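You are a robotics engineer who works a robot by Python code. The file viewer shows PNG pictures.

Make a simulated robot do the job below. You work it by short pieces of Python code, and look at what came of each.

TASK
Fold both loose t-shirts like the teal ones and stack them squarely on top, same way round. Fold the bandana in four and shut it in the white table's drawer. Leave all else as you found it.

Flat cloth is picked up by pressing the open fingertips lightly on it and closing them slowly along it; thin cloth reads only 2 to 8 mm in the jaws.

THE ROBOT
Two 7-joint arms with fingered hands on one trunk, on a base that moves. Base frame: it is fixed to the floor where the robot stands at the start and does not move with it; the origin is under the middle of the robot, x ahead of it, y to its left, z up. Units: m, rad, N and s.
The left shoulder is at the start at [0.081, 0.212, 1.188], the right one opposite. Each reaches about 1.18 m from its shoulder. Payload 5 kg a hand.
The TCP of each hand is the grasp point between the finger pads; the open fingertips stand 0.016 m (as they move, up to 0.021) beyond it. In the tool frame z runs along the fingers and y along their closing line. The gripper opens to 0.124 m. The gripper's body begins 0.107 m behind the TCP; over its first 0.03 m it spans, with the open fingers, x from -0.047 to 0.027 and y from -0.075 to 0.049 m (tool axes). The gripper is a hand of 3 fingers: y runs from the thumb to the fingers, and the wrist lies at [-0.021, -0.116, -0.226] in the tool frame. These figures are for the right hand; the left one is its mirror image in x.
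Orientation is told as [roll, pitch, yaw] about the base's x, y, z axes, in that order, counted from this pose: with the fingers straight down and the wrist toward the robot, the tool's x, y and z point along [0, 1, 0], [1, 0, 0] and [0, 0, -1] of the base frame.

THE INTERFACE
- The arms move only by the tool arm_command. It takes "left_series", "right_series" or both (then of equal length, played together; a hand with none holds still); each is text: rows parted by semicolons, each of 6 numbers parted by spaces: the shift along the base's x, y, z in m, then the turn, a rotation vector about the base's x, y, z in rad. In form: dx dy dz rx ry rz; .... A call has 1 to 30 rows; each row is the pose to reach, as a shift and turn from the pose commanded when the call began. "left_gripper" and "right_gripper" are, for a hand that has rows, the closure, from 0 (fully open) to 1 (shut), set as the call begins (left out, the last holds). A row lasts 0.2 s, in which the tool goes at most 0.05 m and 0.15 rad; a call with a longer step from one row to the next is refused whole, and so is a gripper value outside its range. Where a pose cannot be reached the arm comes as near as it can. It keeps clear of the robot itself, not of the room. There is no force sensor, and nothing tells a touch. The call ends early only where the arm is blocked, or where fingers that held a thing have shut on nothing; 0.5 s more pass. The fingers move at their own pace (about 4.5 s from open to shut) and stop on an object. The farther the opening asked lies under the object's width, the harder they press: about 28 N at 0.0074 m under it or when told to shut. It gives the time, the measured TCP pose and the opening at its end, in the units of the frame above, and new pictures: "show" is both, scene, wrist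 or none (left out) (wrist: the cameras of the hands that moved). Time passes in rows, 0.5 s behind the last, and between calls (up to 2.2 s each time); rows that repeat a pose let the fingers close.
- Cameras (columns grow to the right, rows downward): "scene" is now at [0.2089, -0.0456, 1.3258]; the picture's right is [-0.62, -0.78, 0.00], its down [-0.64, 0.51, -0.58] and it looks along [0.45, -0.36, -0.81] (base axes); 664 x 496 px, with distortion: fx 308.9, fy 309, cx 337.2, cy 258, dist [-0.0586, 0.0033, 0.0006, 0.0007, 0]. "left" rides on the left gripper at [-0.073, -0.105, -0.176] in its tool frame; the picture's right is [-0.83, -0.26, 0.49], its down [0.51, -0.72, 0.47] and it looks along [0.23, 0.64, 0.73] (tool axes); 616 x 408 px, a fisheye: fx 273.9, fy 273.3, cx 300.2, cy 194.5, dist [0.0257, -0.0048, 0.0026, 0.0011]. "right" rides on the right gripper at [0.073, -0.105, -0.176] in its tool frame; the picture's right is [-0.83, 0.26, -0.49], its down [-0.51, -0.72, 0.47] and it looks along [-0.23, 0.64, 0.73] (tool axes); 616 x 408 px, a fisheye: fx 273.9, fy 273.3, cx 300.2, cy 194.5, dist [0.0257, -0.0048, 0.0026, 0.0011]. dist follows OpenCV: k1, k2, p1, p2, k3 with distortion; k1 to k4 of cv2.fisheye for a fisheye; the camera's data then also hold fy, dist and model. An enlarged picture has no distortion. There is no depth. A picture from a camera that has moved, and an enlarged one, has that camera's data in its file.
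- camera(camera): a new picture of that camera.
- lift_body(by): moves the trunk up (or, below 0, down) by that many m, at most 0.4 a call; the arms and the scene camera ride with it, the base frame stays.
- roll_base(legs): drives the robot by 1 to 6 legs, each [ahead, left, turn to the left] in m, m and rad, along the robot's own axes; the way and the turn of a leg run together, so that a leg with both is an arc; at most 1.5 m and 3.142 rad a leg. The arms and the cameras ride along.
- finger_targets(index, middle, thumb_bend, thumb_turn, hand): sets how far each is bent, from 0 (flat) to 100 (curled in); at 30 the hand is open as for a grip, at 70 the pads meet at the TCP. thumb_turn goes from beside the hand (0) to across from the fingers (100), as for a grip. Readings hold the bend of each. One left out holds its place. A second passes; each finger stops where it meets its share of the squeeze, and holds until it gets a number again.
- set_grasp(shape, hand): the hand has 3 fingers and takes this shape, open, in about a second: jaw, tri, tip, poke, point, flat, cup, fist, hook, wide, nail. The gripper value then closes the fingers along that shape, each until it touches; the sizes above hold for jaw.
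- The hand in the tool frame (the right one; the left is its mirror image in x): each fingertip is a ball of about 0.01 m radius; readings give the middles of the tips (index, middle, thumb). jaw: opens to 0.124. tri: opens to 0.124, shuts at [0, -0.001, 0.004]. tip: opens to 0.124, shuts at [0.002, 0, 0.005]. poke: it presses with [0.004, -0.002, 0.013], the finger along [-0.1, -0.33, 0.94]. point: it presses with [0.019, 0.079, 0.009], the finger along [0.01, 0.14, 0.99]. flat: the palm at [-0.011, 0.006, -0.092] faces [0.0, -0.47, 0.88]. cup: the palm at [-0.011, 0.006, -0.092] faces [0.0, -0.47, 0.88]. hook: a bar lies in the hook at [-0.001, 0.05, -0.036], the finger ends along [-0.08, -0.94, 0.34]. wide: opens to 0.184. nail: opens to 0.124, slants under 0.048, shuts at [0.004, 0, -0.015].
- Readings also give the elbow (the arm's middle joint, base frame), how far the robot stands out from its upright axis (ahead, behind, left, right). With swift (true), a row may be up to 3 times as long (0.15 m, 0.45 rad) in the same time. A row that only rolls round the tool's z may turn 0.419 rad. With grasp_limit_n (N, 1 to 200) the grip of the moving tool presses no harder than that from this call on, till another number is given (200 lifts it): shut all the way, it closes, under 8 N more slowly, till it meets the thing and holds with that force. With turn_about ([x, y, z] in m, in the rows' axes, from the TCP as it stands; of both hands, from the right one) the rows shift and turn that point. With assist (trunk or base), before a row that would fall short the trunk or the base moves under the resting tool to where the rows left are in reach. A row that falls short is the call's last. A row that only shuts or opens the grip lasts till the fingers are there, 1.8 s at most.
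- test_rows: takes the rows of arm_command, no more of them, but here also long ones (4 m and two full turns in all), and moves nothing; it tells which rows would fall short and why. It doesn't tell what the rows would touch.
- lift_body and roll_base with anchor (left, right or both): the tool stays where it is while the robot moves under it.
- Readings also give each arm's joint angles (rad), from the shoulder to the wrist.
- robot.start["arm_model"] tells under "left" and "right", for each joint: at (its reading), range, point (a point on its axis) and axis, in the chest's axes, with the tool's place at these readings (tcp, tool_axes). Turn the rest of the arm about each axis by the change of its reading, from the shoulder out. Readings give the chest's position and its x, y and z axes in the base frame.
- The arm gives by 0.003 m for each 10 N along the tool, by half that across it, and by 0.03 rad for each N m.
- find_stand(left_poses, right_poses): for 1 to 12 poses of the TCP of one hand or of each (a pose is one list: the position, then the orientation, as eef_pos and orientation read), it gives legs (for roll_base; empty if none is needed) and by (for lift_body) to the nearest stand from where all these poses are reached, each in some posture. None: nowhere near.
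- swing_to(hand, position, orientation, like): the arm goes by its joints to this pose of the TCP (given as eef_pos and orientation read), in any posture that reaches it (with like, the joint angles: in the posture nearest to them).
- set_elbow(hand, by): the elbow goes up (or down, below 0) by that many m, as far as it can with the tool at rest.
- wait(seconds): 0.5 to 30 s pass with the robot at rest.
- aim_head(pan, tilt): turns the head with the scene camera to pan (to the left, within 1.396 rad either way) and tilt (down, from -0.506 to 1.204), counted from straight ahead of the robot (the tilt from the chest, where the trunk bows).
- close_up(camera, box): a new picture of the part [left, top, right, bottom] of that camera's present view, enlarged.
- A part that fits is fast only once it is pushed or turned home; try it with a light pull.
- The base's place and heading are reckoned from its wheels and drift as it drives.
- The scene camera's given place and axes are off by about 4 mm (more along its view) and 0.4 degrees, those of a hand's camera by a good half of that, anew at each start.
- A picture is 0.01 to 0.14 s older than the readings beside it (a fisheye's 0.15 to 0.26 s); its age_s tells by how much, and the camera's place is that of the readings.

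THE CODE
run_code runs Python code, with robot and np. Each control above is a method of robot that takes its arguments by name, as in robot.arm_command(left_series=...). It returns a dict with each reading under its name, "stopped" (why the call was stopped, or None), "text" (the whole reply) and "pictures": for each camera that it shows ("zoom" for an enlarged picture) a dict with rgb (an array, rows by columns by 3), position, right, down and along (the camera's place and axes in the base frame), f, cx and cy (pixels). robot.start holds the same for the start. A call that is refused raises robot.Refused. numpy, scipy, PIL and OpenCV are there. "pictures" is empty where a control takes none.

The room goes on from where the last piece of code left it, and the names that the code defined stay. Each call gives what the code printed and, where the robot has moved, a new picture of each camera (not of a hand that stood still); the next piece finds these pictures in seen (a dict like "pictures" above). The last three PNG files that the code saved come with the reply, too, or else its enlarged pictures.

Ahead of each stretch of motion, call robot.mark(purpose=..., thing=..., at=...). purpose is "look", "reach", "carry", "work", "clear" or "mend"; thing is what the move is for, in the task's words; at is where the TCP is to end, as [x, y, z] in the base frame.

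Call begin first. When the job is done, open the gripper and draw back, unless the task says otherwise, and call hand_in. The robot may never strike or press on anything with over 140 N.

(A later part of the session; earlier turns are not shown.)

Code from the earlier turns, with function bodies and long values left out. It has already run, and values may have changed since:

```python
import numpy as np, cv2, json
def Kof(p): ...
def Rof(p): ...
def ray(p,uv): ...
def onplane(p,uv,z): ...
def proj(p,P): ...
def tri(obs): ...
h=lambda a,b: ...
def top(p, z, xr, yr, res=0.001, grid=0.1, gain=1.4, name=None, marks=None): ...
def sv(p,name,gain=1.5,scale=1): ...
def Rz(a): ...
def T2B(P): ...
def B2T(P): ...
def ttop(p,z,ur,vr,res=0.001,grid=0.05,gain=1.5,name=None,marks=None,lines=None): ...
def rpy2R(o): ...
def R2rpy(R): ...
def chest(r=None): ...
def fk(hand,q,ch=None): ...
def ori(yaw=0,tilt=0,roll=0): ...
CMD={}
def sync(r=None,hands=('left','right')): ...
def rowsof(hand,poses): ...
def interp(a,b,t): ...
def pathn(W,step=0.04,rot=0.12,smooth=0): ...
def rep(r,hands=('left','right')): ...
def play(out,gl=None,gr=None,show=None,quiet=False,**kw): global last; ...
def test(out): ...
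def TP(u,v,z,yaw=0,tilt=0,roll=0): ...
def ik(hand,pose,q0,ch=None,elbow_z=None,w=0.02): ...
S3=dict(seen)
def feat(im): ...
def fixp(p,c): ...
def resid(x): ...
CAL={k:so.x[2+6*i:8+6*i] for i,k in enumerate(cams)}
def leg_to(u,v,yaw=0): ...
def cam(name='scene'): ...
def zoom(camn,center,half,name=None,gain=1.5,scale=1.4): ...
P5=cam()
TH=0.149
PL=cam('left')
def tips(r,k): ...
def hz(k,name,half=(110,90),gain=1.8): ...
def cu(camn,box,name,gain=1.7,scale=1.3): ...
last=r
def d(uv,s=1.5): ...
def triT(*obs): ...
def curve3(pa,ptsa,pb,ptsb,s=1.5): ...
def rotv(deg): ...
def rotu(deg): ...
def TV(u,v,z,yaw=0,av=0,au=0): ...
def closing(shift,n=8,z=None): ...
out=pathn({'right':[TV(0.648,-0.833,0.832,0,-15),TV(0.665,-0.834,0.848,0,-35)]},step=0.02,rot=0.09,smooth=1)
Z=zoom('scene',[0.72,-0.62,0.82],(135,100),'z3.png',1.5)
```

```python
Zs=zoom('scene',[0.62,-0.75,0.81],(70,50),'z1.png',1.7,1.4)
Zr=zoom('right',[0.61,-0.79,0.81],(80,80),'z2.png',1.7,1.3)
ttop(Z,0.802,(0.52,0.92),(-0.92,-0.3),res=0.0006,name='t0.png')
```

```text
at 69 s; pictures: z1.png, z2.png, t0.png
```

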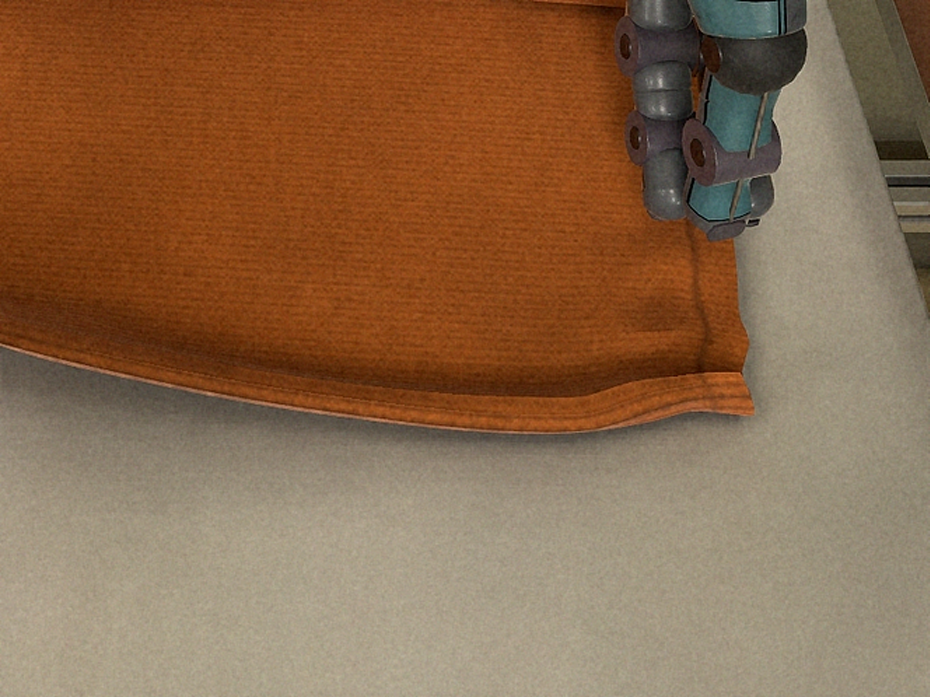

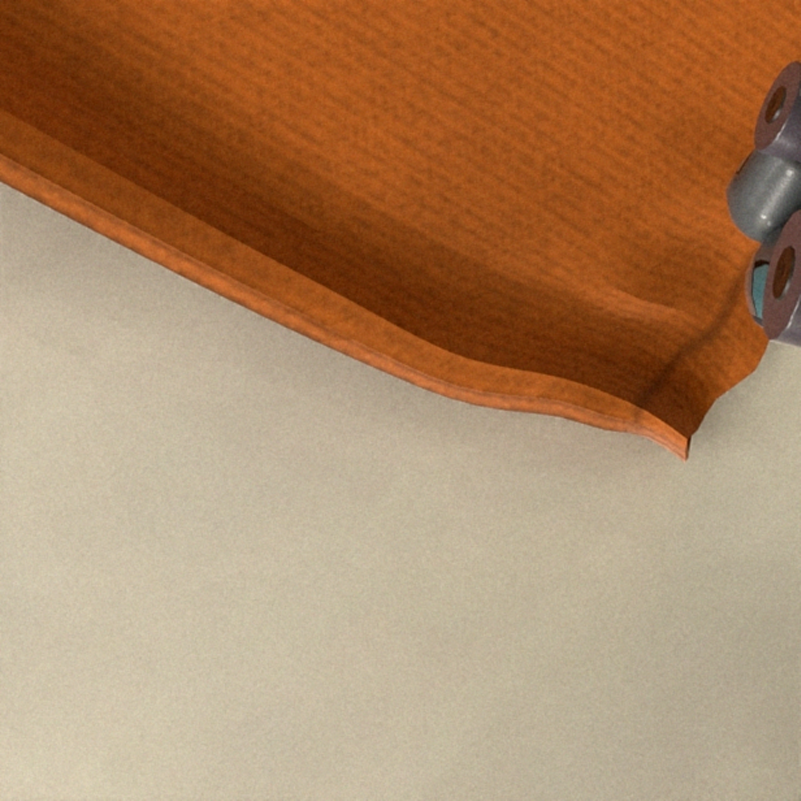

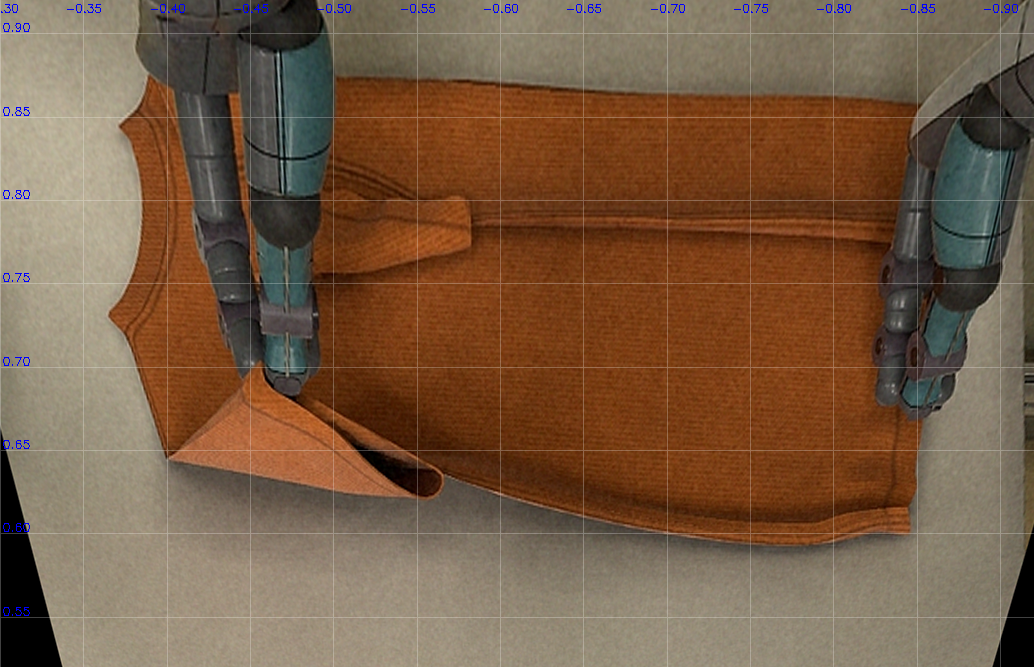

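```python
print(triT((Zs,d((742,373),1.4)),(Zr,d((690,437),1.3))))
print(triT((Zs,d((755,414),1.4)),(Zr,d((687,459),1.3))))
print(triT((Zs,d((700,372),1.4)),(Zr,d((638,408),1.3))))
def curve3(pa,ptsa,sa,pb,ptsb,sb,zr=(0.79,0.9)):
    ptsb=np.array(ptsb,float); t=np.linspace(0,len(ptsb)-1,400); C=d(np.c_[np.interp(t,range(len(ptsb)),ptsb[:,0]),np.interp(t,range(len(ptsb)),ptsb[:,1])],sb)
    for a in ptsa:
        zs=np.linspace(*zr,221); P=np.array([onplane(pa,d(a,sa),z)[0] for z in zs]); uv=proj(pb,P)
        D=np.linalg.norm(uv[:,None]-C[None],axis=2).min(1); i=D.argmin(); print(a,B2T(P[i]),round(D[i],1))
print('inner lip');curve3(Zs,[(650,381),(590,396),(500,397),(400,388),(300,375)],1.4,Zr,[(0,112),(150,190),(300,275),(430,345),(530,368),(600,388),(690,437)],1.3)
print('outer');curve3(Zs,[(700,411),(650,419),(590,431),(500,433),(400,425),(300,411)],1.4,Zr,[(0,183),(150,258),(300,330),(440,395),(530,413),(640,436),(687,459)],1.3)
```

```text
(array([ 0.6104, -0.8431,  0.8109]), array([0.0015, 0.0015]))
(array([ 0.6017, -0.8493,  0.7983]), array([0.0017, 0.0017]))
(array([ 0.6111, -0.8293,  0.8102]), array([0.0014, 0.0014]))
inner lip
(650, 381) [ 0.6088 -0.8111  0.808 ] 0.6
(590, 396) [ 0.6043 -0.7907  0.806 ] 0.3
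(500, 397) [ 0.6039 -0.7605  0.806 ] 0.3
(400, 388) [ 0.6067 -0.7273  0.807 ] 1.1
(300, 375) [ 0.6095 -0.6936  0.811 ] 0.3
outer
(700, 411) [ 0.6008 -0.8278  0.802 ] 0.5
(650, 419) [ 0.5973 -0.8102  0.803 ] 0.5
(590, 431) [ 0.5929 -0.7894  0.803 ] 0.5
(500, 433) [ 0.5927 -0.7596  0.802 ] 0.6
(400, 425) [ 0.5944 -0.7262  0.8045] 0.7
(300, 411) [ 0.5977 -0.6929  0.808 ] 10.0
at 69 s; pictures: none, as the robot has not moved
```

```python
robot.mark(purpose='mend',thing='orange t-shirt, near hem corner',at=list(T2B([0.64,-0.822,0.8125])))
out=pathn({'right':[TV(0.645,-0.824,0.845,-2,-5),TV(0.641,-0.822,0.828,-2,3),TV(0.641,-0.822,0.8128,-2,3)]},step=[0.003,0.004,0.006],rot=0.12)
r=play(out,gr=0.555)
print(tips(r,'right'))
hz('right','z2.png')
r=play(closing({'right':0.026},n=13),gr=1)
print(tips(r,'right'))
hz('right','z1.png')
p=B2T(CMD['right'][0])
out=pathn({'right':[TV(p[0],p[1],0.835,-2,0)]},step=0.005)
r=play(out)
Z=zoom('scene',[0.72,-0.62,0.82],(135,100),'z3.png',1.5)
```

```text
right T [ 0.6404 -0.822   0.8165] err [-0.0005 -0.0001  0.0037] rot 0.009 gap 0.0556 bend [52.0, 52.0, 51.0, 100.0] q [-0.897, 2.225, 0.609, 2.314, 0.288, -1.045, 1.984] elbow [ 0.45 -1.18  1.32]
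[[ 0.6782 -0.8143  0.8128]
 [ 0.6768 -0.8384  0.8127]
 [ 0.6028 -0.8219  0.8123]]
right T [ 0.6666 -0.821   0.8173] err [-0.0007  0.0018  0.0049] rot 0.006 gap 0.0 bend [70.0, 72.0, 70.0, 100.0] q [-0.892, 2.248, 0.625, 2.26, 0.321, -1.005, 1.972] elbow [ 0.46 -1.17  1.32]
[[ 0.6684 -0.8161  0.8137]
 [ 0.6669 -0.8376  0.8123]
 [ 0.6492 -0.823   0.8112]]
right T [ 0.6668 -0.824   0.8342] err [ 0.     -0.0011 -0.0008] rot 0.005 gap 0.0 bend [70.0, 72.0, 68.0, 100.0] q [-0.822, 2.25, 0.611, 2.265, 0.44, -0.969, 1.908] elbow [ 0.45 -1.17  1.34]
at 77 s; pictures: scene, right, z2.png, z1.png, z3.png
```

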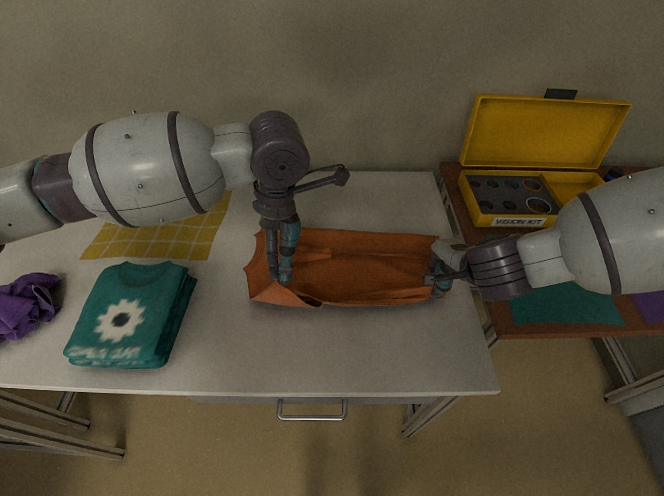

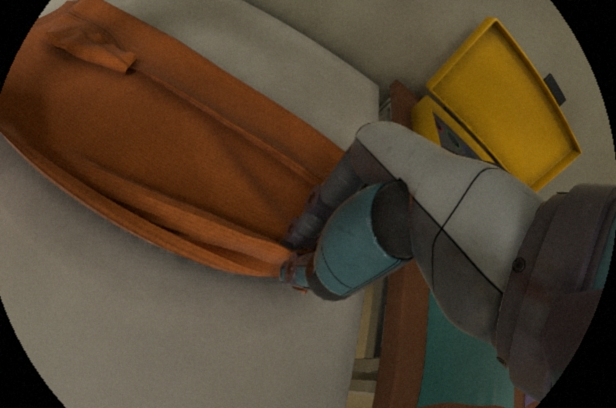

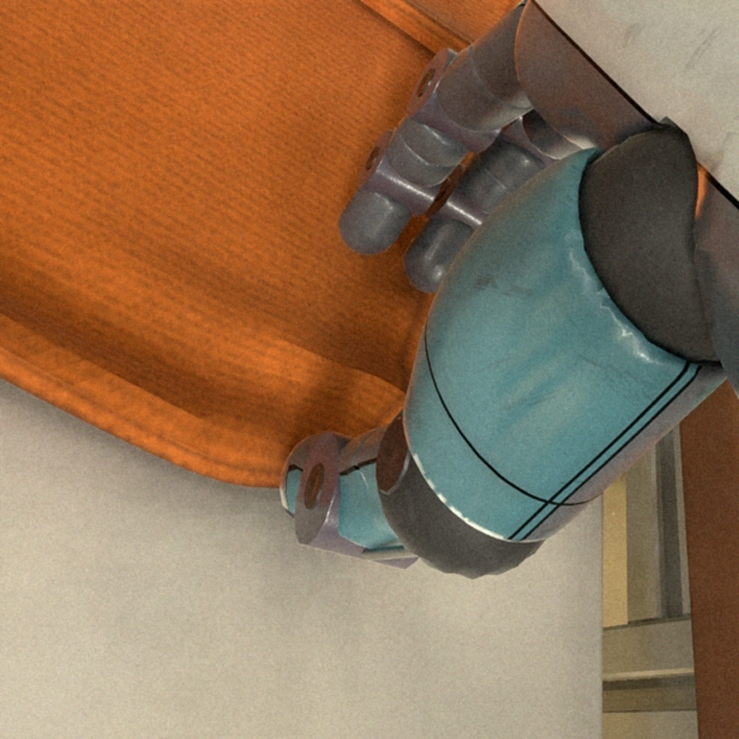

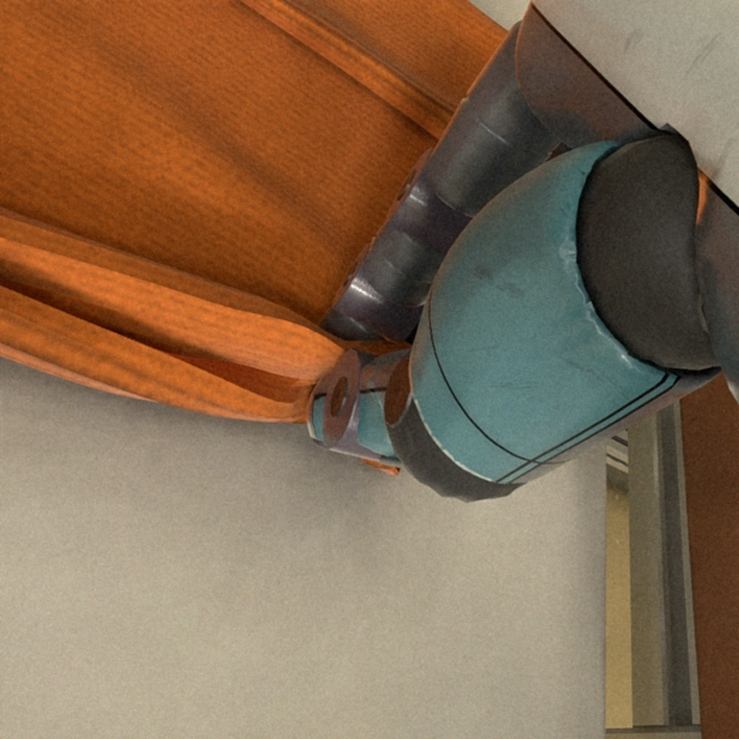

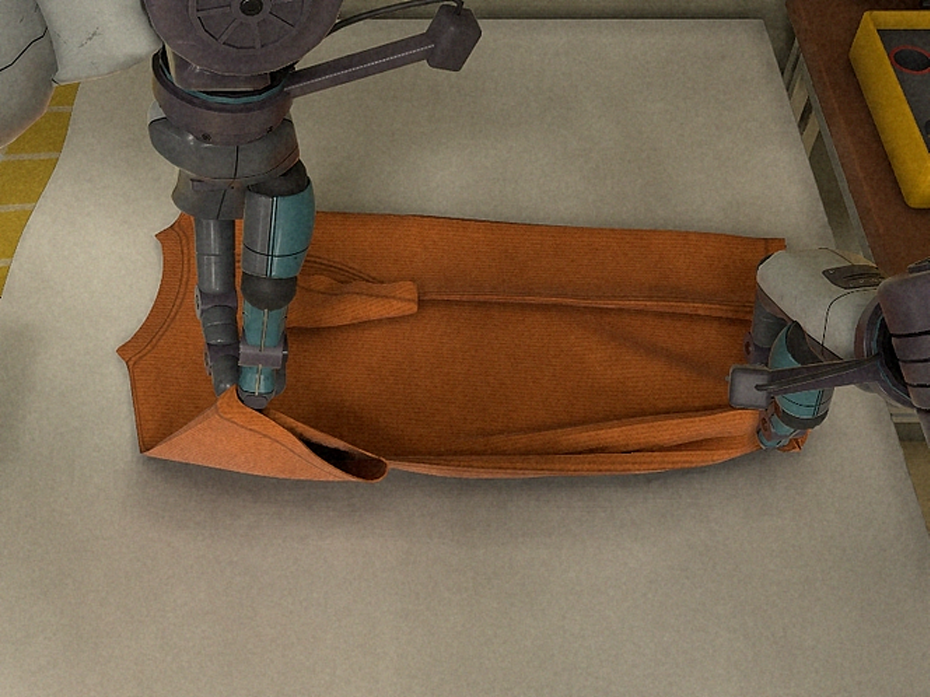

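```python
ttop(Z,0.802,(0.52,0.92),(-0.92,-0.3),res=0.0006,name='t0.png')
robot.mark(purpose='work',thing='orange t-shirt, near side',at=list(T2B([0.80,-0.505,0.875])))
out=pathn({'left':[TV(0.685,-0.496,0.94,18,-48),TV(0.745,-0.50,0.925,16,-58),TV(0.795,-0.504,0.885,16,-62)],'right':[TV(0.668,-0.823,0.845,-3,-25),TV(0.678,-0.824,0.847,-3,-45),TV(0.69,-0.825,0.845,-3,-60)]},step=0.018,rot=0.09,smooth=1)
t=test(out)
if 'every row' in t['text']:
    r=play(out)
    Z=zoom('scene',[0.72,-0.62,0.82],(135,100),'z3.png',1.5)
    ttop(Z,0.805,(0.52,0.92),(-0.92,-0.3),res=0.0006,name='t1.png')
```

```text
13 rows: every row is in reach
left fingertips at the last pose, as now bent (base frame): [[0.853, -0.402, 0.878], [0.847, -0.38, 0.884], [0.847, -0.397, 0.889]]
right fingertips at the last pose, as now bent (base frame): [[0.793, -0.72, 0.84], [0.796, -0.745, 0.845], [0.786, -0.729, 0.857]]
left T [ 0.7952 -0.5045  0.885 ] err [ 0.0003 -0.0005  0.    ] rot 0.006 gap 0.0 bend [70.0, 71.0, 70.0, 100.0] q [1.803, 0.377, -1.614, 1.114, 1.637, -1.833, 0.946] elbow [ 0.6  -0.25  1.18]
right T [ 0.6902 -0.8259  0.8438] err [ 0.0004 -0.0008 -0.0012] rot 0.005 gap 0.0 bend [70.0, 72.0, 68.0, 100.0] q [-0.946, 2.536, 0.775, 1.532, 2.079, -1.234, 0.674] elbow [ 0.55 -1.06  1.32]
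at 81 s; pictures: scene, right, left, t0.png, z3.png, t1.png
```

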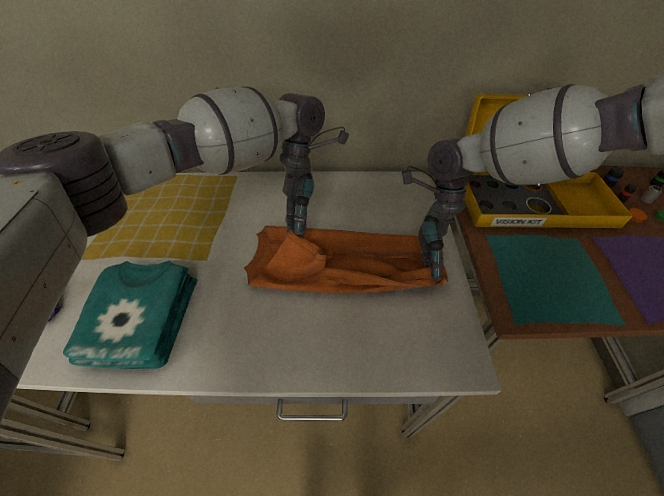

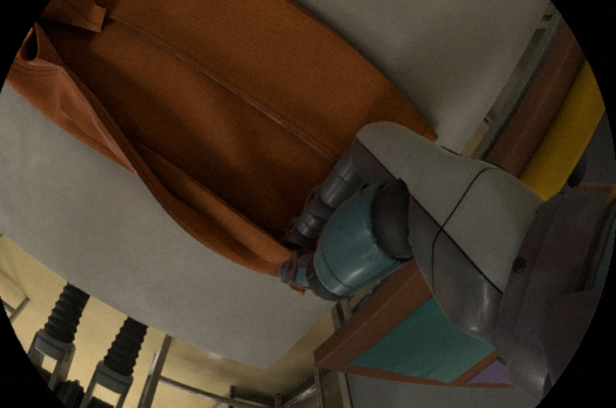

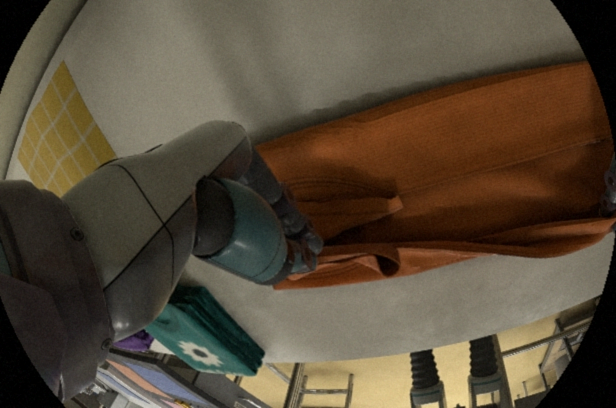

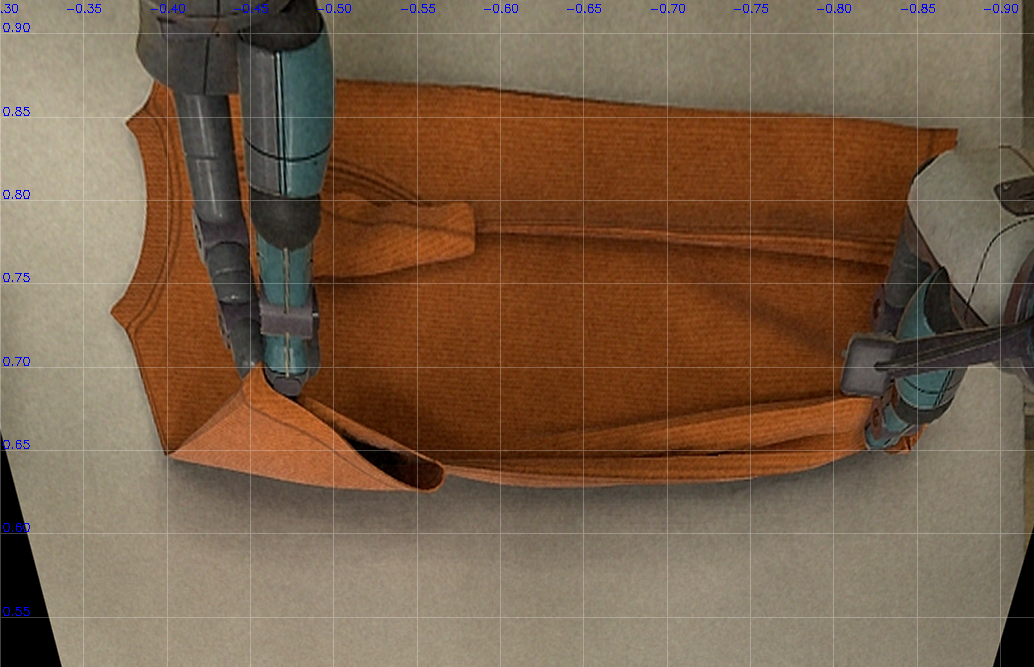

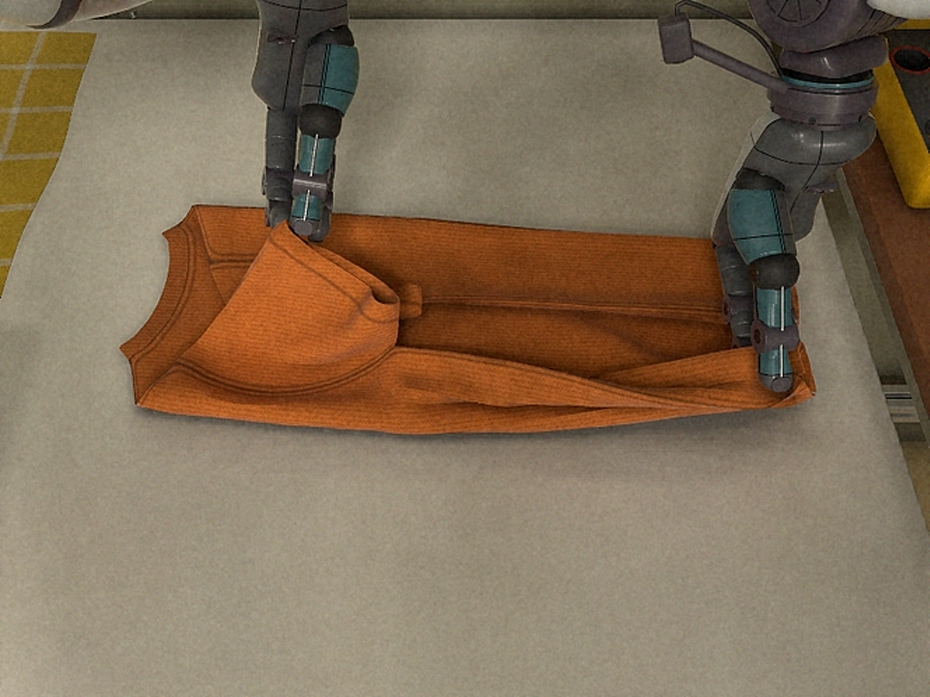

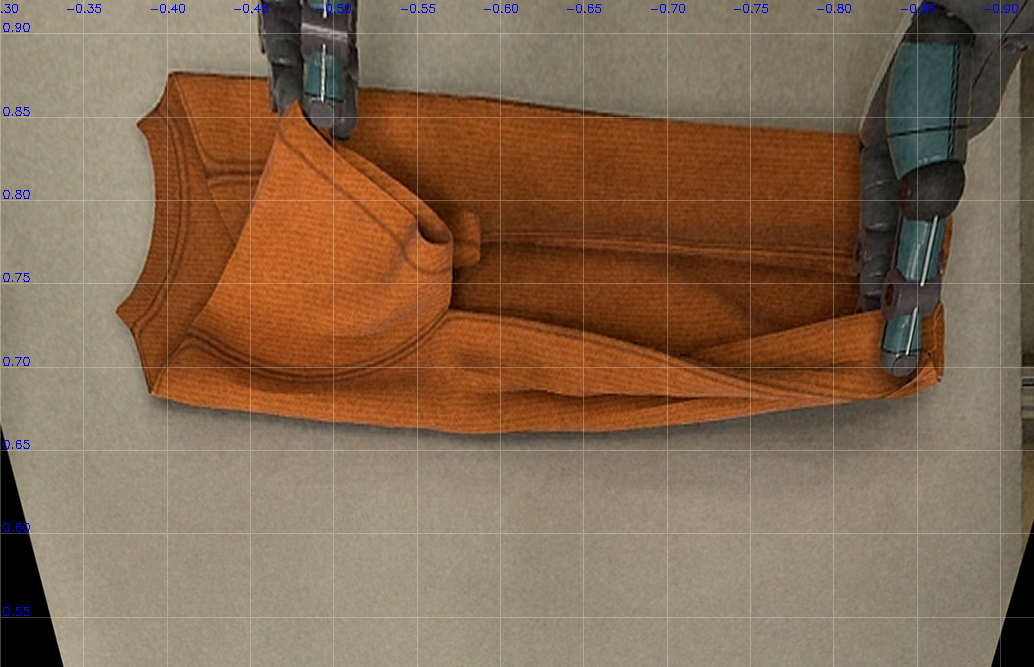

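```python
out=pathn({'left':[TV(0.818,-0.506,0.852,16,-62)],'right':[TV(0.683,-0.825,0.838,-3,-58)]},step=0.012)
r=play(out)
robot.mark(purpose='clear',thing='orange t-shirt, near side',at=list(T2B([0.86,-0.49,0.90])))
out=pathn({'left':[TV(0.822,-0.506,0.862,16,-55),TV(0.85,-0.506,0.865,14,-40),TV(0.87,-0.47,0.92,5,-15)],'right':[TV(0.682,-0.825,0.847,-3,-50),TV(0.705,-0.825,0.852,-3,-35),TV(0.71,-0.82,0.89,-3,-5)]},step=[0.0025,0.012,0.025],rot=0.11)
r=play(out,gl=0.72,gr=0.72)
Z=zoom('scene',[0.74,-0.62,0.82],(125,94),'z3.png',1.5)
ttop(Z,0.808,(0.58,0.92),(-0.92,-0.3),res=0.0006,name='t1.png')
```

```text
left T [ 0.8185 -0.5072  0.8518] err [ 0.0006 -0.0011 -0.0002] rot 0.006 gap 0.0 bend [70.0, 71.0, 70.0, 100.0] q [1.778, 0.304, -1.642, 0.956, 1.618, -1.798, 0.857] elbow [ 0.6  -0.28  1.17]
right T [ 0.6834 -0.8259  0.837 ] err [ 0.0005 -0.0008 -0.001 ] rot 0.004 gap 0.0 bend [70.0, 72.0, 68.0, 100.0] q [-0.937, 2.522, 0.761, 1.576, 2.042, -1.183, 0.707] elbow [ 0.55 -1.07  1.33]
left T [ 0.8692 -0.4713  0.92  ] err [-0.0006 -0.0014  0.    ] rot 0.005 gap 0.0346 bend [59.0, 59.0, 59.0, 100.0] q [1.901, 0.677, -1.641, 1.651, 1.119, -1.295, 1.141] elbow [ 0.54 -0.12  1.23]
right T [ 0.7099 -0.8208  0.8896] err [ 0.     -0.0009 -0.0004] rot 0.004 gap 0.035 bend [59.0, 59.0, 59.0, 100.0] q [-0.733, 2.255, 0.71, 2.182, 0.796, -0.927, 1.658] elbow [ 0.45 -1.17  1.37]
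at 86 s; pictures: scene, right, left, z3.png, t1.png
```

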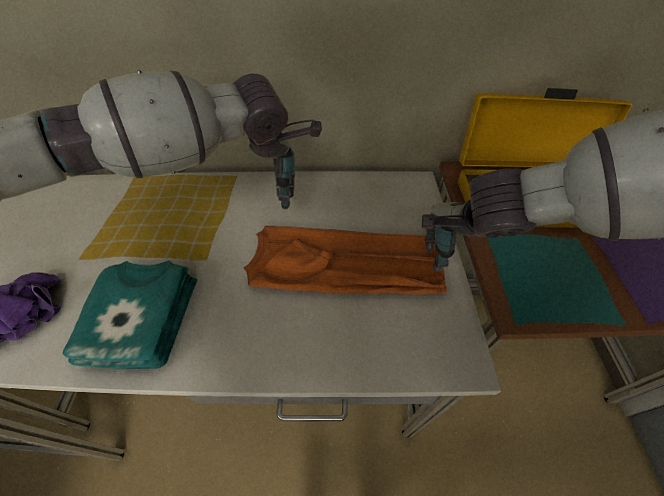

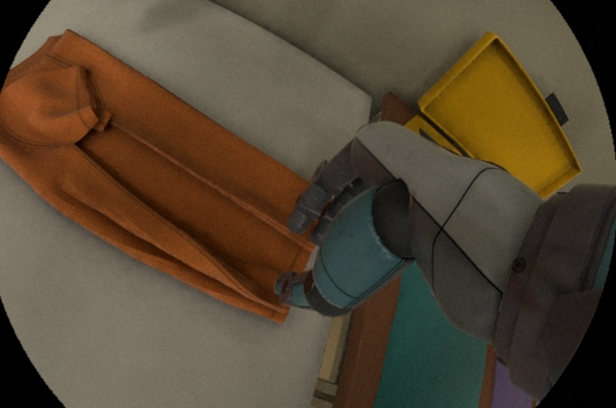

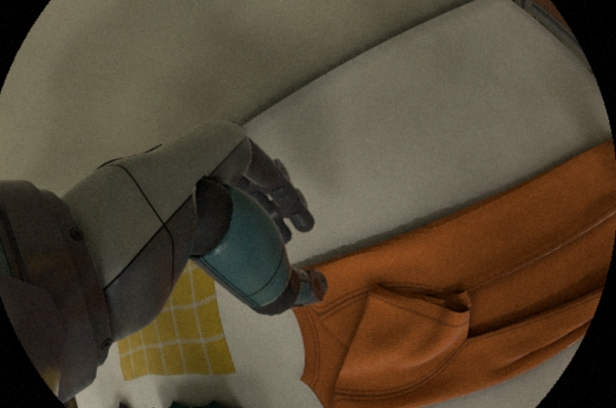

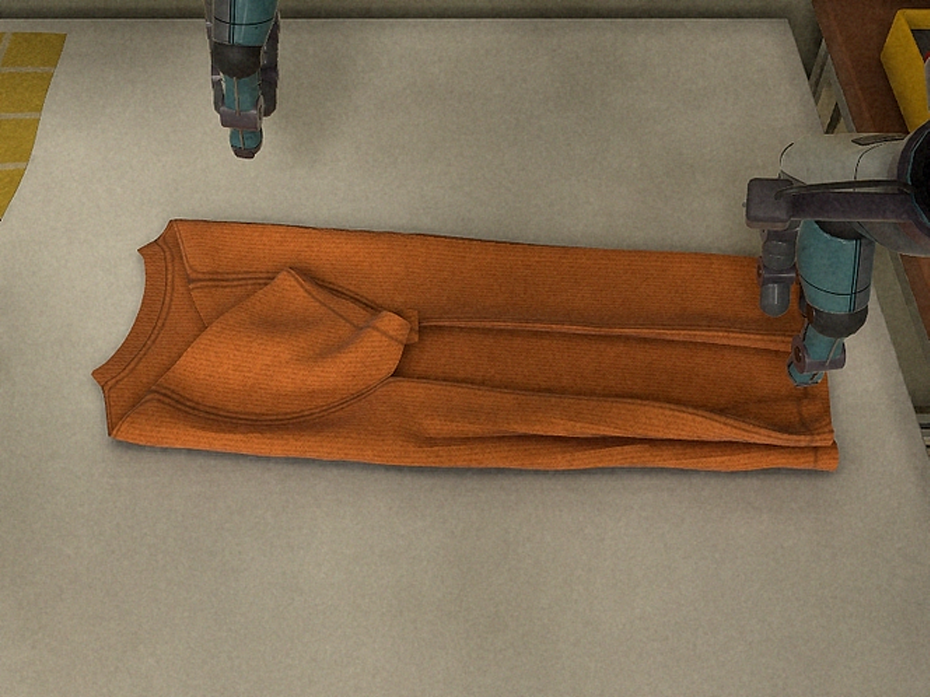

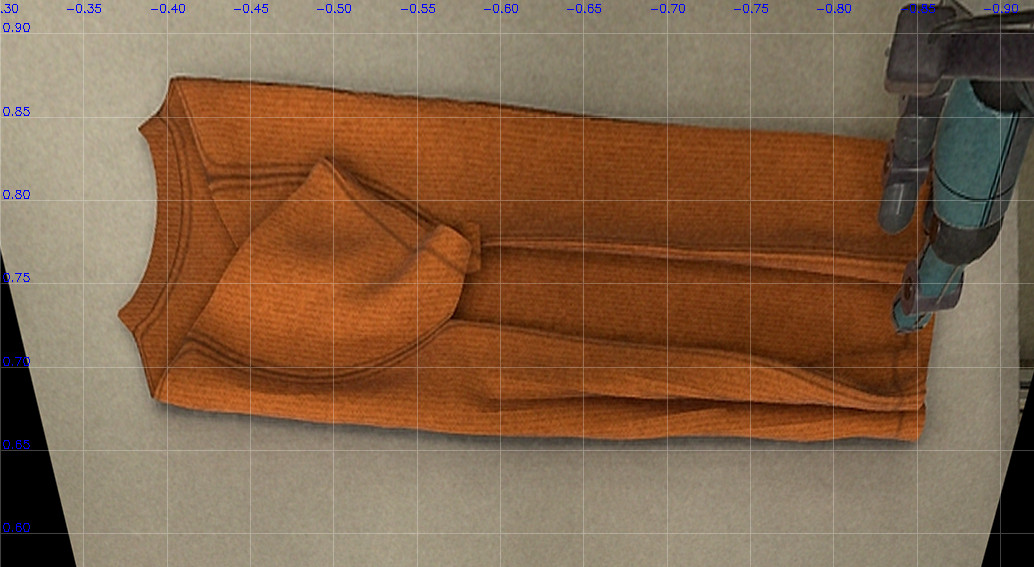

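```python
Zs=zoom('scene',[0.70,-0.72,0.81],(70,50),'z1.png',1.7,1.4)
Zr=zoom('right',[0.69,-0.74,0.81],(120,110),'z2.png',1.7,1.5)
Zl=zoom('left',[0.70,-0.68,0.81],(70,60),'z3.png',1.7,1.5)
```

```text
at 86 s; pictures: z1.png, z2.png, z3.png
```

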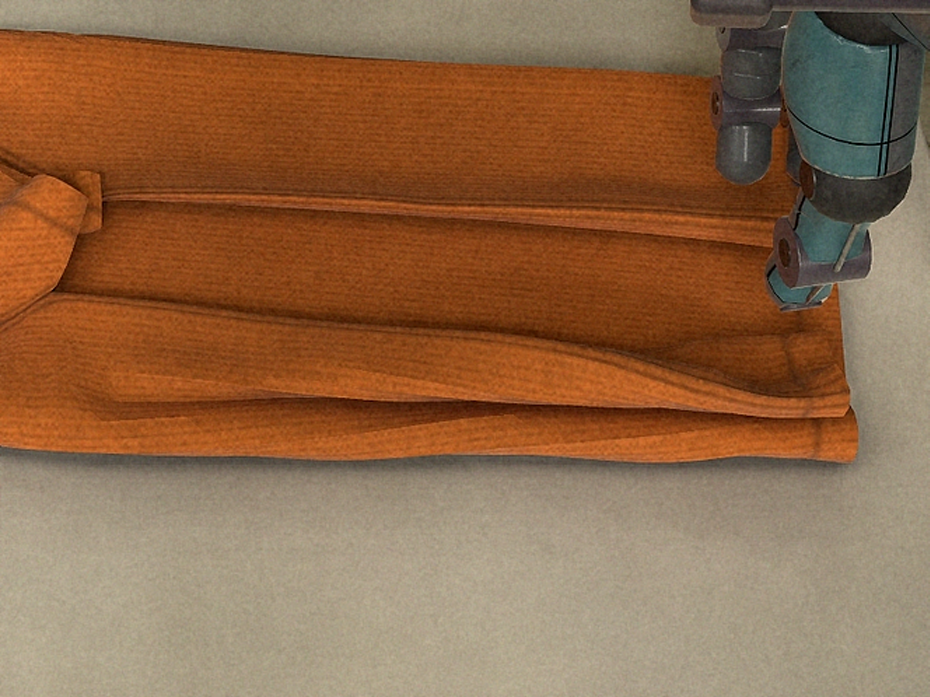

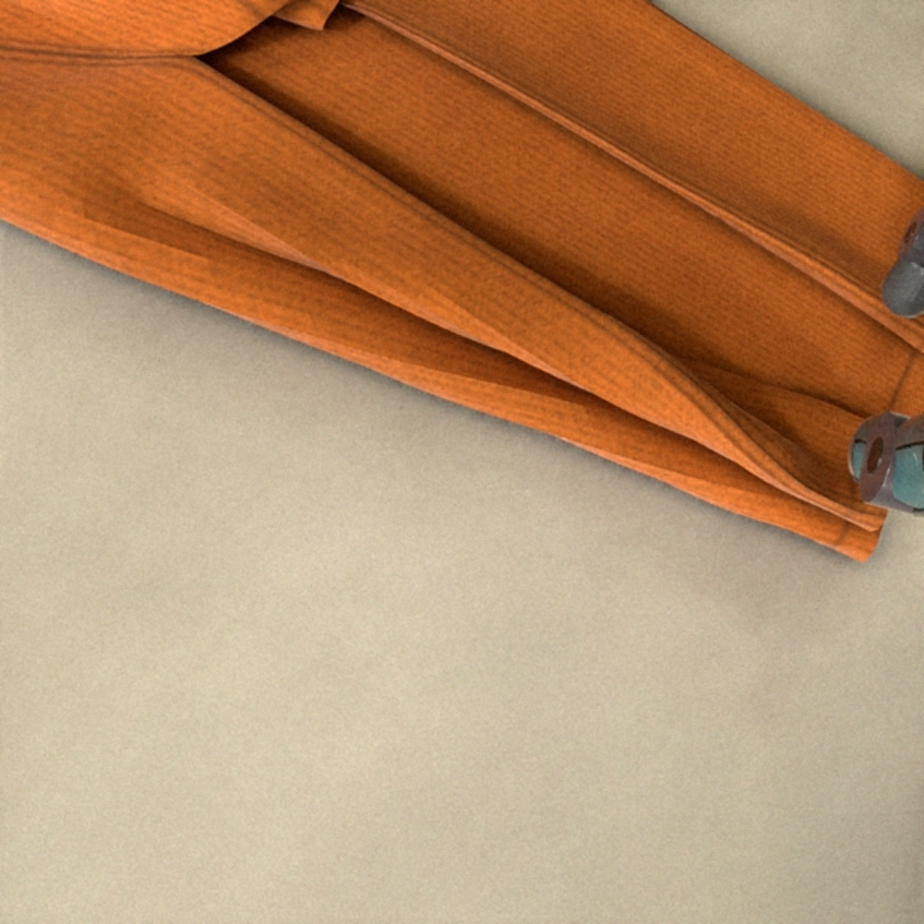

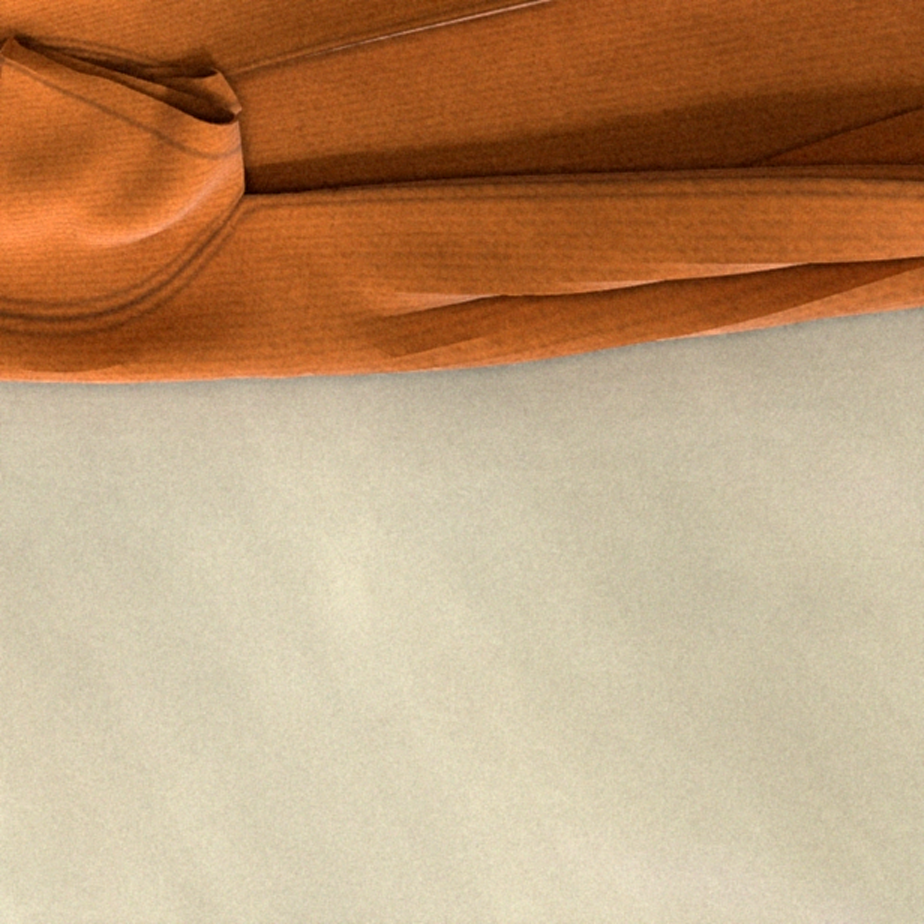

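```python
print('edge');curve3(Zs,[(150,301),(300,319),(450,331),(570,343)],1.4,Zl,[(245,196),(400,183),(550,175),(700,168),(850,167),(920,168)],1.5)
print('top crease');curve3(Zs,[(300,398),(450,400),(550,405)],1.4,Zl,[(385,316),(500,296),(600,291),(700,277),(820,263),(920,257)],1.5)
print('outer');curve3(Zs,[(150,453),(300,459),(450,455)],1.4,Zl,[(0,382),(250,378),(450,368),(600,350),(750,329),(920,308)],1.5)
print(triT((Zs,d((52,292),1.4)),(Zr,d((194,57))),(Zl,d((245,196)))))
print(triT((Zs,d((846,413),1.4)),(Zr,d((877,529)))))
print(triT((Zs,d((853,461),1.4)),(Zr,d((864,560)))))
```

```text
edge
(150, 301) [ 0.7241 -0.6066  0.8085] 0.5
(300, 319) [ 0.7159 -0.6613  0.8085] 0.6
(450, 331) [ 0.707  -0.7147  0.8135] 0.6
(570, 343) [ 0.7031 -0.7578  0.8115] 18.7
top crease
(300, 398) [ 0.6802 -0.6594  0.8105] 0.3
(450, 400) [ 0.679  -0.7123  0.811 ] 0.4
(550, 405) [ 0.6815 -0.749   0.804 ] 28.1
outer
(150, 453) [ 0.6615 -0.6063  0.804 ] 0.4
(300, 459) [ 0.6606 -0.659   0.8015] 0.7
(450, 455) [ 0.6613 -0.7115  0.803 ] 0.6
(array([ 0.731 , -0.5707,  0.8066]), array([0.0012, 0.0034, 0.0025]))
(array([ 0.6752, -0.8544,  0.8097]), array([0.0027, 0.0027]))
(array([ 0.6655, -0.8594,  0.7933]), array([0.0028, 0.0028]))
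at 86 s; pictures: none, as the robot has not moved
```

```python
C0=np.array([0.7775,-0.3975]); a0=np.degrees(np.arctan2(-0.997,-0.072))  # direction of s (to the hem)
C1=np.array([0.388,-0.60]); a1=0.0
sm=0.26
def strip_pose(f):
    a=a0+(a1-a0)*f
    e0=np.array([np.cos(np.radians(a0)),np.sin(np.radians(a0))]); e=np.array([np.cos(np.radians(a)),np.sin(np.radians(a))])
    M=(C0+e0*sm)*(1-f)+(C1+np.array([sm,0]))*f
    return M-e*sm,e,a-a0
def dragposes(f,z=0.8145):
    C,e,da=strip_pose(f); L=C+e*0.135; R=C+e*0.40
    return TP(L[0],L[1],z,-50+da,1),TP(R[0],R[1],z,-4.5+da,1)
W={'left':[dragposes(0,0.86)[0],dragposes(0)[0]]+[dragposes(f)[0] for f in np.linspace(0.1,1,10)],'right':[dragposes(0,0.86)[1],dragposes(0)[1]]+[dragposes(f)[1] for f in np.linspace(0.1,1,10)]}
out=pathn(W,step=0.05,rot=0.15)
t=test(out)
for k in out:
    q=np.array(last[k+'_joint angles'])
    for i,p in enumerate(out[k]):
        q,e,er,el=ik(k,p,q,w=0.03)
        if i%5==0 or i==len(out[k])-1: print(k,i,B2T(p[0]).round(3),q.round(2),round(e,4),B2T(el).round(2))
```

```text
28 rows: right hand would fall short: row 28 (row 28: joint 1, 2 at its end (1 is at the shoulder); short by 0.016 m and 0.087 rad; another posture of the arm reaches the last pose; with assist the robot looks for a place from which the rows are in reach)
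left fingertips at the last pose, as now bent (base frame): [[0.622, -0.515, 0.81], [0.603, -0.5, 0.81], [0.581, -0.553, 0.811]]
right fingertips at the last pose, as now bent (base frame): [[0.848, -0.466, 0.81], [0.873, -0.462, 0.81], [0.865, -0.519, 0.81]]
left 0 [ 0.855 -0.479  0.911] [ 1.88  0.71 -1.65  1.71  1.09 -1.21  1.06] 0.0 [ 0.53 -0.1   1.22]
left 5 [ 0.782 -0.523  0.869] [ 1.81  0.82 -1.7   1.9   1.06 -0.79  0.52] 0.0 [ 0.49 -0.06  1.2 ]
left 10 [ 0.721 -0.526  0.814] [ 1.62  0.87 -1.65  2.04  0.7  -0.85  0.83] 0.0 [ 0.46 -0.04  1.14]
left 15 [ 0.645 -0.53   0.814] [ 1.47  0.85 -1.58  2.26  0.39 -1.29  1.35] 0.0 [ 0.45 -0.05  1.09]
left 20 [ 0.582 -0.552  0.814] [ 1.35  0.69 -1.56  2.35  0.28 -1.78  1.74] 0.0 [ 0.46 -0.11  1.03]
left 25 [ 0.536 -0.585  0.814] [ 1.72  0.4  -1.95  2.31  0.7  -1.98  2.57] 0.0 [ 0.58 -0.23  1.13]
left 27 [ 0.523 -0.6    0.814] [ 1.79  0.29 -2.    2.27  0.89 -1.98  2.83] 0.0 [ 0.6  -0.28  1.15]
right 0 [ 0.716 -0.817  0.886] [-0.75  2.27  0.72  2.18  0.76 -0.94  1.69] 0.0 [ 0.46 -1.16  1.37]
right 5 [ 0.743 -0.8    0.864] [-0.84  2.32  0.76  2.13  0.63 -0.97  1.8 ] 0.0 [ 0.48 -1.14  1.34]
right 10 [ 0.766 -0.786  0.814] [-0.91  2.36  0.72  2.01  0.5  -0.74  1.7 ] 0.0 [ 0.5  -1.13  1.32]
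right 15 [ 0.792 -0.751  0.814] [-0.84  2.48  0.61  1.88  0.52 -0.34  1.46] 0.0 [ 0.53 -1.09  1.35]
right 20 [ 0.804 -0.696  0.814] [-0.96  2.5   0.78  1.73  1.58 -0.22  0.06] 0.0001 [ 0.54 -1.08  1.32]
right 25 [ 0.797 -0.629  0.814] [-1.12  2.54  1.04  1.62  2.1  -0.48 -0.8 ] 0.0046 [ 0.56 -1.06  1.26]
right 27 [ 0.788 -0.6    0.814] [-1.12  2.54  1.06  1.64  2.17 -0.52 -0.98] 0.0247 [ 0.56 -1.06  1.26]
at 86 s; pictures: scene
```

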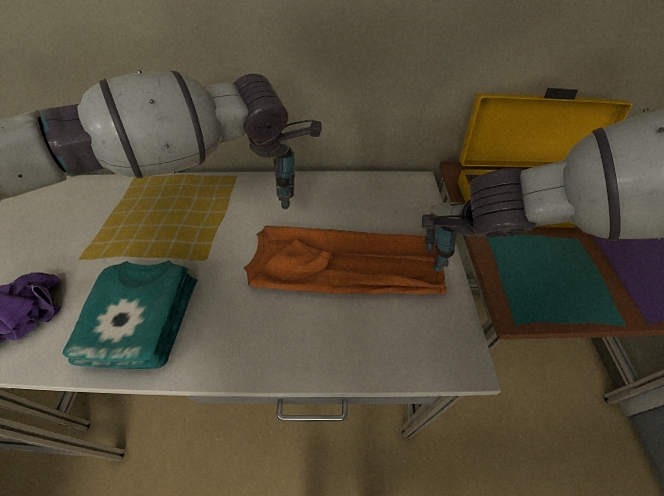

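```python
def swingsim(k,q1,n=8):
    q0=np.array(last[k+'_joint angles'])
    for t in np.linspace(0,1,n):
        p,R,pts=fk(k,q0+(q1-q0)*t); print(round(t,2),'tcp',B2T(p).round(3),'wrist',B2T(pts[5]).round(2),'elbow',B2T(pts[3]).round(2),'z-axis',(Rz(-TH)@R[:,2]).round(2))
tg=dragposes(0,0.89)[1]
for ez in (1.15,1.25):
    q,e,er,el=ik('right',tg,np.array([1.9,0.8,-1.8,2.1,0.7,-1.0,1.5]),elbow_z=ez,w=0.005); print(q.round(2),e); swingsim('right',q)
# height of the brown table
print(triT((PL,(0,0)),(P5,(0,0))) if 0 else '')
print('brown corner',triT((P5,(497,335)),(fixp(S3['scene'],CAL['scene']),(555,212))))
```

```text
[ 1.56  1.   -1.42  2.14  0.61 -1.31  1.32] 6.055941379447723e-07
0.0 tcp [ 0.71  -0.821  0.89 ] wrist [ 0.61 -0.84  1.13] elbow [ 0.45 -1.17  1.37] z-axis [-0.09  0.   -1.  ]
0.14 tcp [ 0.718 -0.995  0.939] wrist [ 0.6  -0.96  1.16] elbow [ 0.35 -1.22  1.41] z-axis [-0.02 -0.12 -0.99]
0.29 tcp [ 0.684 -1.108  0.954] wrist [ 0.57 -1.04  1.17] elbow [ 0.25 -1.26  1.39] z-axis [-0.   -0.14 -0.99]
0.43 tcp [ 0.65  -1.146  0.927] wrist [ 0.54 -1.08  1.15] elbow [ 0.19 -1.28  1.32] z-axis [-0.01 -0.08 -1.  ]
0.57 tcp [ 0.647 -1.11   0.883] wrist [ 0.54 -1.07  1.11] elbow [ 0.18 -1.29  1.24] z-axis [-0.02  0.02 -1.  ]
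0.71 tcp [ 0.676 -1.02   0.854] wrist [ 0.57 -1.    1.08] elbow [ 0.23 -1.27  1.17] z-axis [-0.02  0.1  -0.99]
0.86 tcp [ 0.716 -0.904  0.858] wrist [ 0.6  -0.91  1.09] elbow [ 0.31 -1.24  1.13] z-axis [-0.02  0.1  -0.99]
1.0 tcp [ 0.749 -0.796  0.89 ] wrist [ 0.63 -0.81  1.11] elbow [ 0.41 -1.19  1.15] z-axis [ 0.02 -0.   -1.  ]
[ 1.98  0.97 -1.92  2.14  0.66 -1.16  1.53] 1.4887380409144678e-07
0.0 tcp [ 0.71  -0.821  0.89 ] wrist [ 0.61 -0.84  1.13] elbow [ 0.45 -1.17  1.37] z-axis [-0.09  0.   -1.  ]
0.14 tcp [ 0.713 -1.01   0.941] wrist [ 0.6  -0.97  1.17] elbow [ 0.34 -1.22  1.42] z-axis [-0.02 -0.1  -0.99]
0.29 tcp [ 0.67  -1.123  0.949] wrist [ 0.56 -1.06  1.17] elbow [ 0.23 -1.26  1.39] z-axis [ 0.   -0.08 -1.  ]
0.43 tcp [ 0.639 -1.141  0.909] wrist [ 0.53 -1.09  1.13] elbow [ 0.18 -1.29  1.32] z-axis [ 0.01  0.03 -1.  ]
0.57 tcp [ 0.647 -1.076  0.861] wrist [ 0.54 -1.06  1.09] elbow [ 0.19 -1.29  1.23] z-axis [ 0.01  0.16 -0.99]
0.71 tcp [ 0.683 -0.964  0.841] wrist [ 0.57 -0.98  1.07] elbow [ 0.25 -1.27  1.18] z-axis [-0.01  0.23 -0.97]
0.86 tcp [ 0.719 -0.855  0.855] wrist [ 0.61 -0.88  1.08] elbow [ 0.35 -1.23  1.18] z-axis [-0.03  0.19 -0.98]
1.0 tcp [ 0.749 -0.796  0.89 ] wrist [ 0.63 -0.81  1.11] elbow [ 0.44 -1.19  1.25] z-axis [ 0.02 -0.   -1.  ]

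brown corner (array([ 0.5431, -0.9239,  0.8361]), array([0.0016, 0.0016]))
at 86 s; pictures: none, as the robot has not moved
```

```python
robot.mark(purpose='reach',thing='orange t-shirt, both ends of the strip',at=list(dragposes(0)[1][0]))
r=play(pathn({'right':[TP(0.70,-0.81,0.97,-4,0)],'left':[TP(0.82,-0.50,0.91,-25,-5)]},step=0.035),gl=0.0,gr=0.15)
tg=dragposes(0,0.97)[1]
q,e,er,el=ik('right',tg,np.array([1.9,0.8,-1.8,2.1,0.7,-1.0,1.5]),elbow_z=1.25,w=0.005)
def swing(k,tg,q=None):
    global last
    kw={} if q is None else {'like':[float(x) for x in q]}
    last=robot.swing_to(hand=k,position=[float(x) for x in tg[0]],orientation=[float(x) for x in R2rpy(tg[1])],**kw); sync(last,[k]); rep(last,[k]); return last
swing('right',tg,q)
W={'left':[dragposes(0,0.85)[0],dragposes(0,0.8145)[0]]+[dragposes(f)[0] for f in np.linspace(0.1,1,10)],'right':[dragposes(0,0.85)[1],dragposes(0,0.8145)[1]]+[dragposes(f)[1] for f in np.linspace(0.1,1,10)]}
t=test(pathn(W,step=0.05,rot=0.15))
if 'every row' in t['text']:
    r=play(pathn({k:W[k][:2] for k in W},step=[0.03,0.009]))
    print(tips(r,'left'),tips(r,'right'))
```

```text
right T [ 0.7    -0.811   0.9695] err [ 0.0002 -0.001  -0.0005] rot 0.007 gap 0.1068 bend [36.0, 36.0, 36.0, 98.0] q [-0.597, 2.208, 0.737, 2.3, 0.822, -1.021, 1.679] elbow [ 0.42 -1.18  1.4 ]
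left T [ 0.8197 -0.5008  0.9106] err [-0.0002 -0.0008  0.0006] rot 0.004 gap 0.1174 bend [31.0, 31.0, 33.0, 97.0] q [1.857, 0.794, -1.651, 1.862, 1.025, -1.002, 0.796] elbow [ 0.51 -0.07  1.21]
right T [ 0.748  -0.7962  0.9694] err [0. 0. 0.] rot 0.000 gap 0.1068 bend [36.0, 36.0, 35.0, 98.0] q [1.991, 1.012, -1.747, 2.19, 0.799, -1.269, 1.419] elbow [ 0.43 -1.2   1.26]
24 rows: every row is in reach
left fingertips at the last pose, as now bent (base frame): [[0.647, -0.48, 0.812], [0.629, -0.464, 0.811], [0.555, -0.588, 0.812]]
right fingertips at the last pose, as now bent (base frame): [[0.843, -0.43, 0.811], [0.868, -0.427, 0.811], [0.871, -0.554, 0.81]]
left T [ 0.7665 -0.5327  0.8164] err [-0.0012 -0.0007  0.0019] rot 0.006 gap 0.121 bend [31.0, 30.0, 32.0, 97.0] q [1.728, 0.813, -1.723, 1.871, 1.035, -0.668, 0.387] elbow [ 0.49 -0.06  1.17]
right T [ 0.7492 -0.7958  0.8182] err [0.0005 0.0007 0.0037] rot 0.009 gap 0.1062 bend [36.0, 36.0, 36.0, 98.0] q [1.78, 0.951, -1.836, 2.066, 0.536, -1.126, 1.527] elbow [ 0.44 -1.18  1.19]
[[ 0.8059 -0.5912  0.8127]
 [ 0.8253 -0.5778  0.8132]
 [ 0.7199 -0.4776  0.8132]] [[ 0.8114 -0.7909  0.8141]
 [ 0.8098 -0.8167  0.8144]
 [ 0.6862 -0.792   0.8142]]
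at 99 s; pictures: scene, right, left
```

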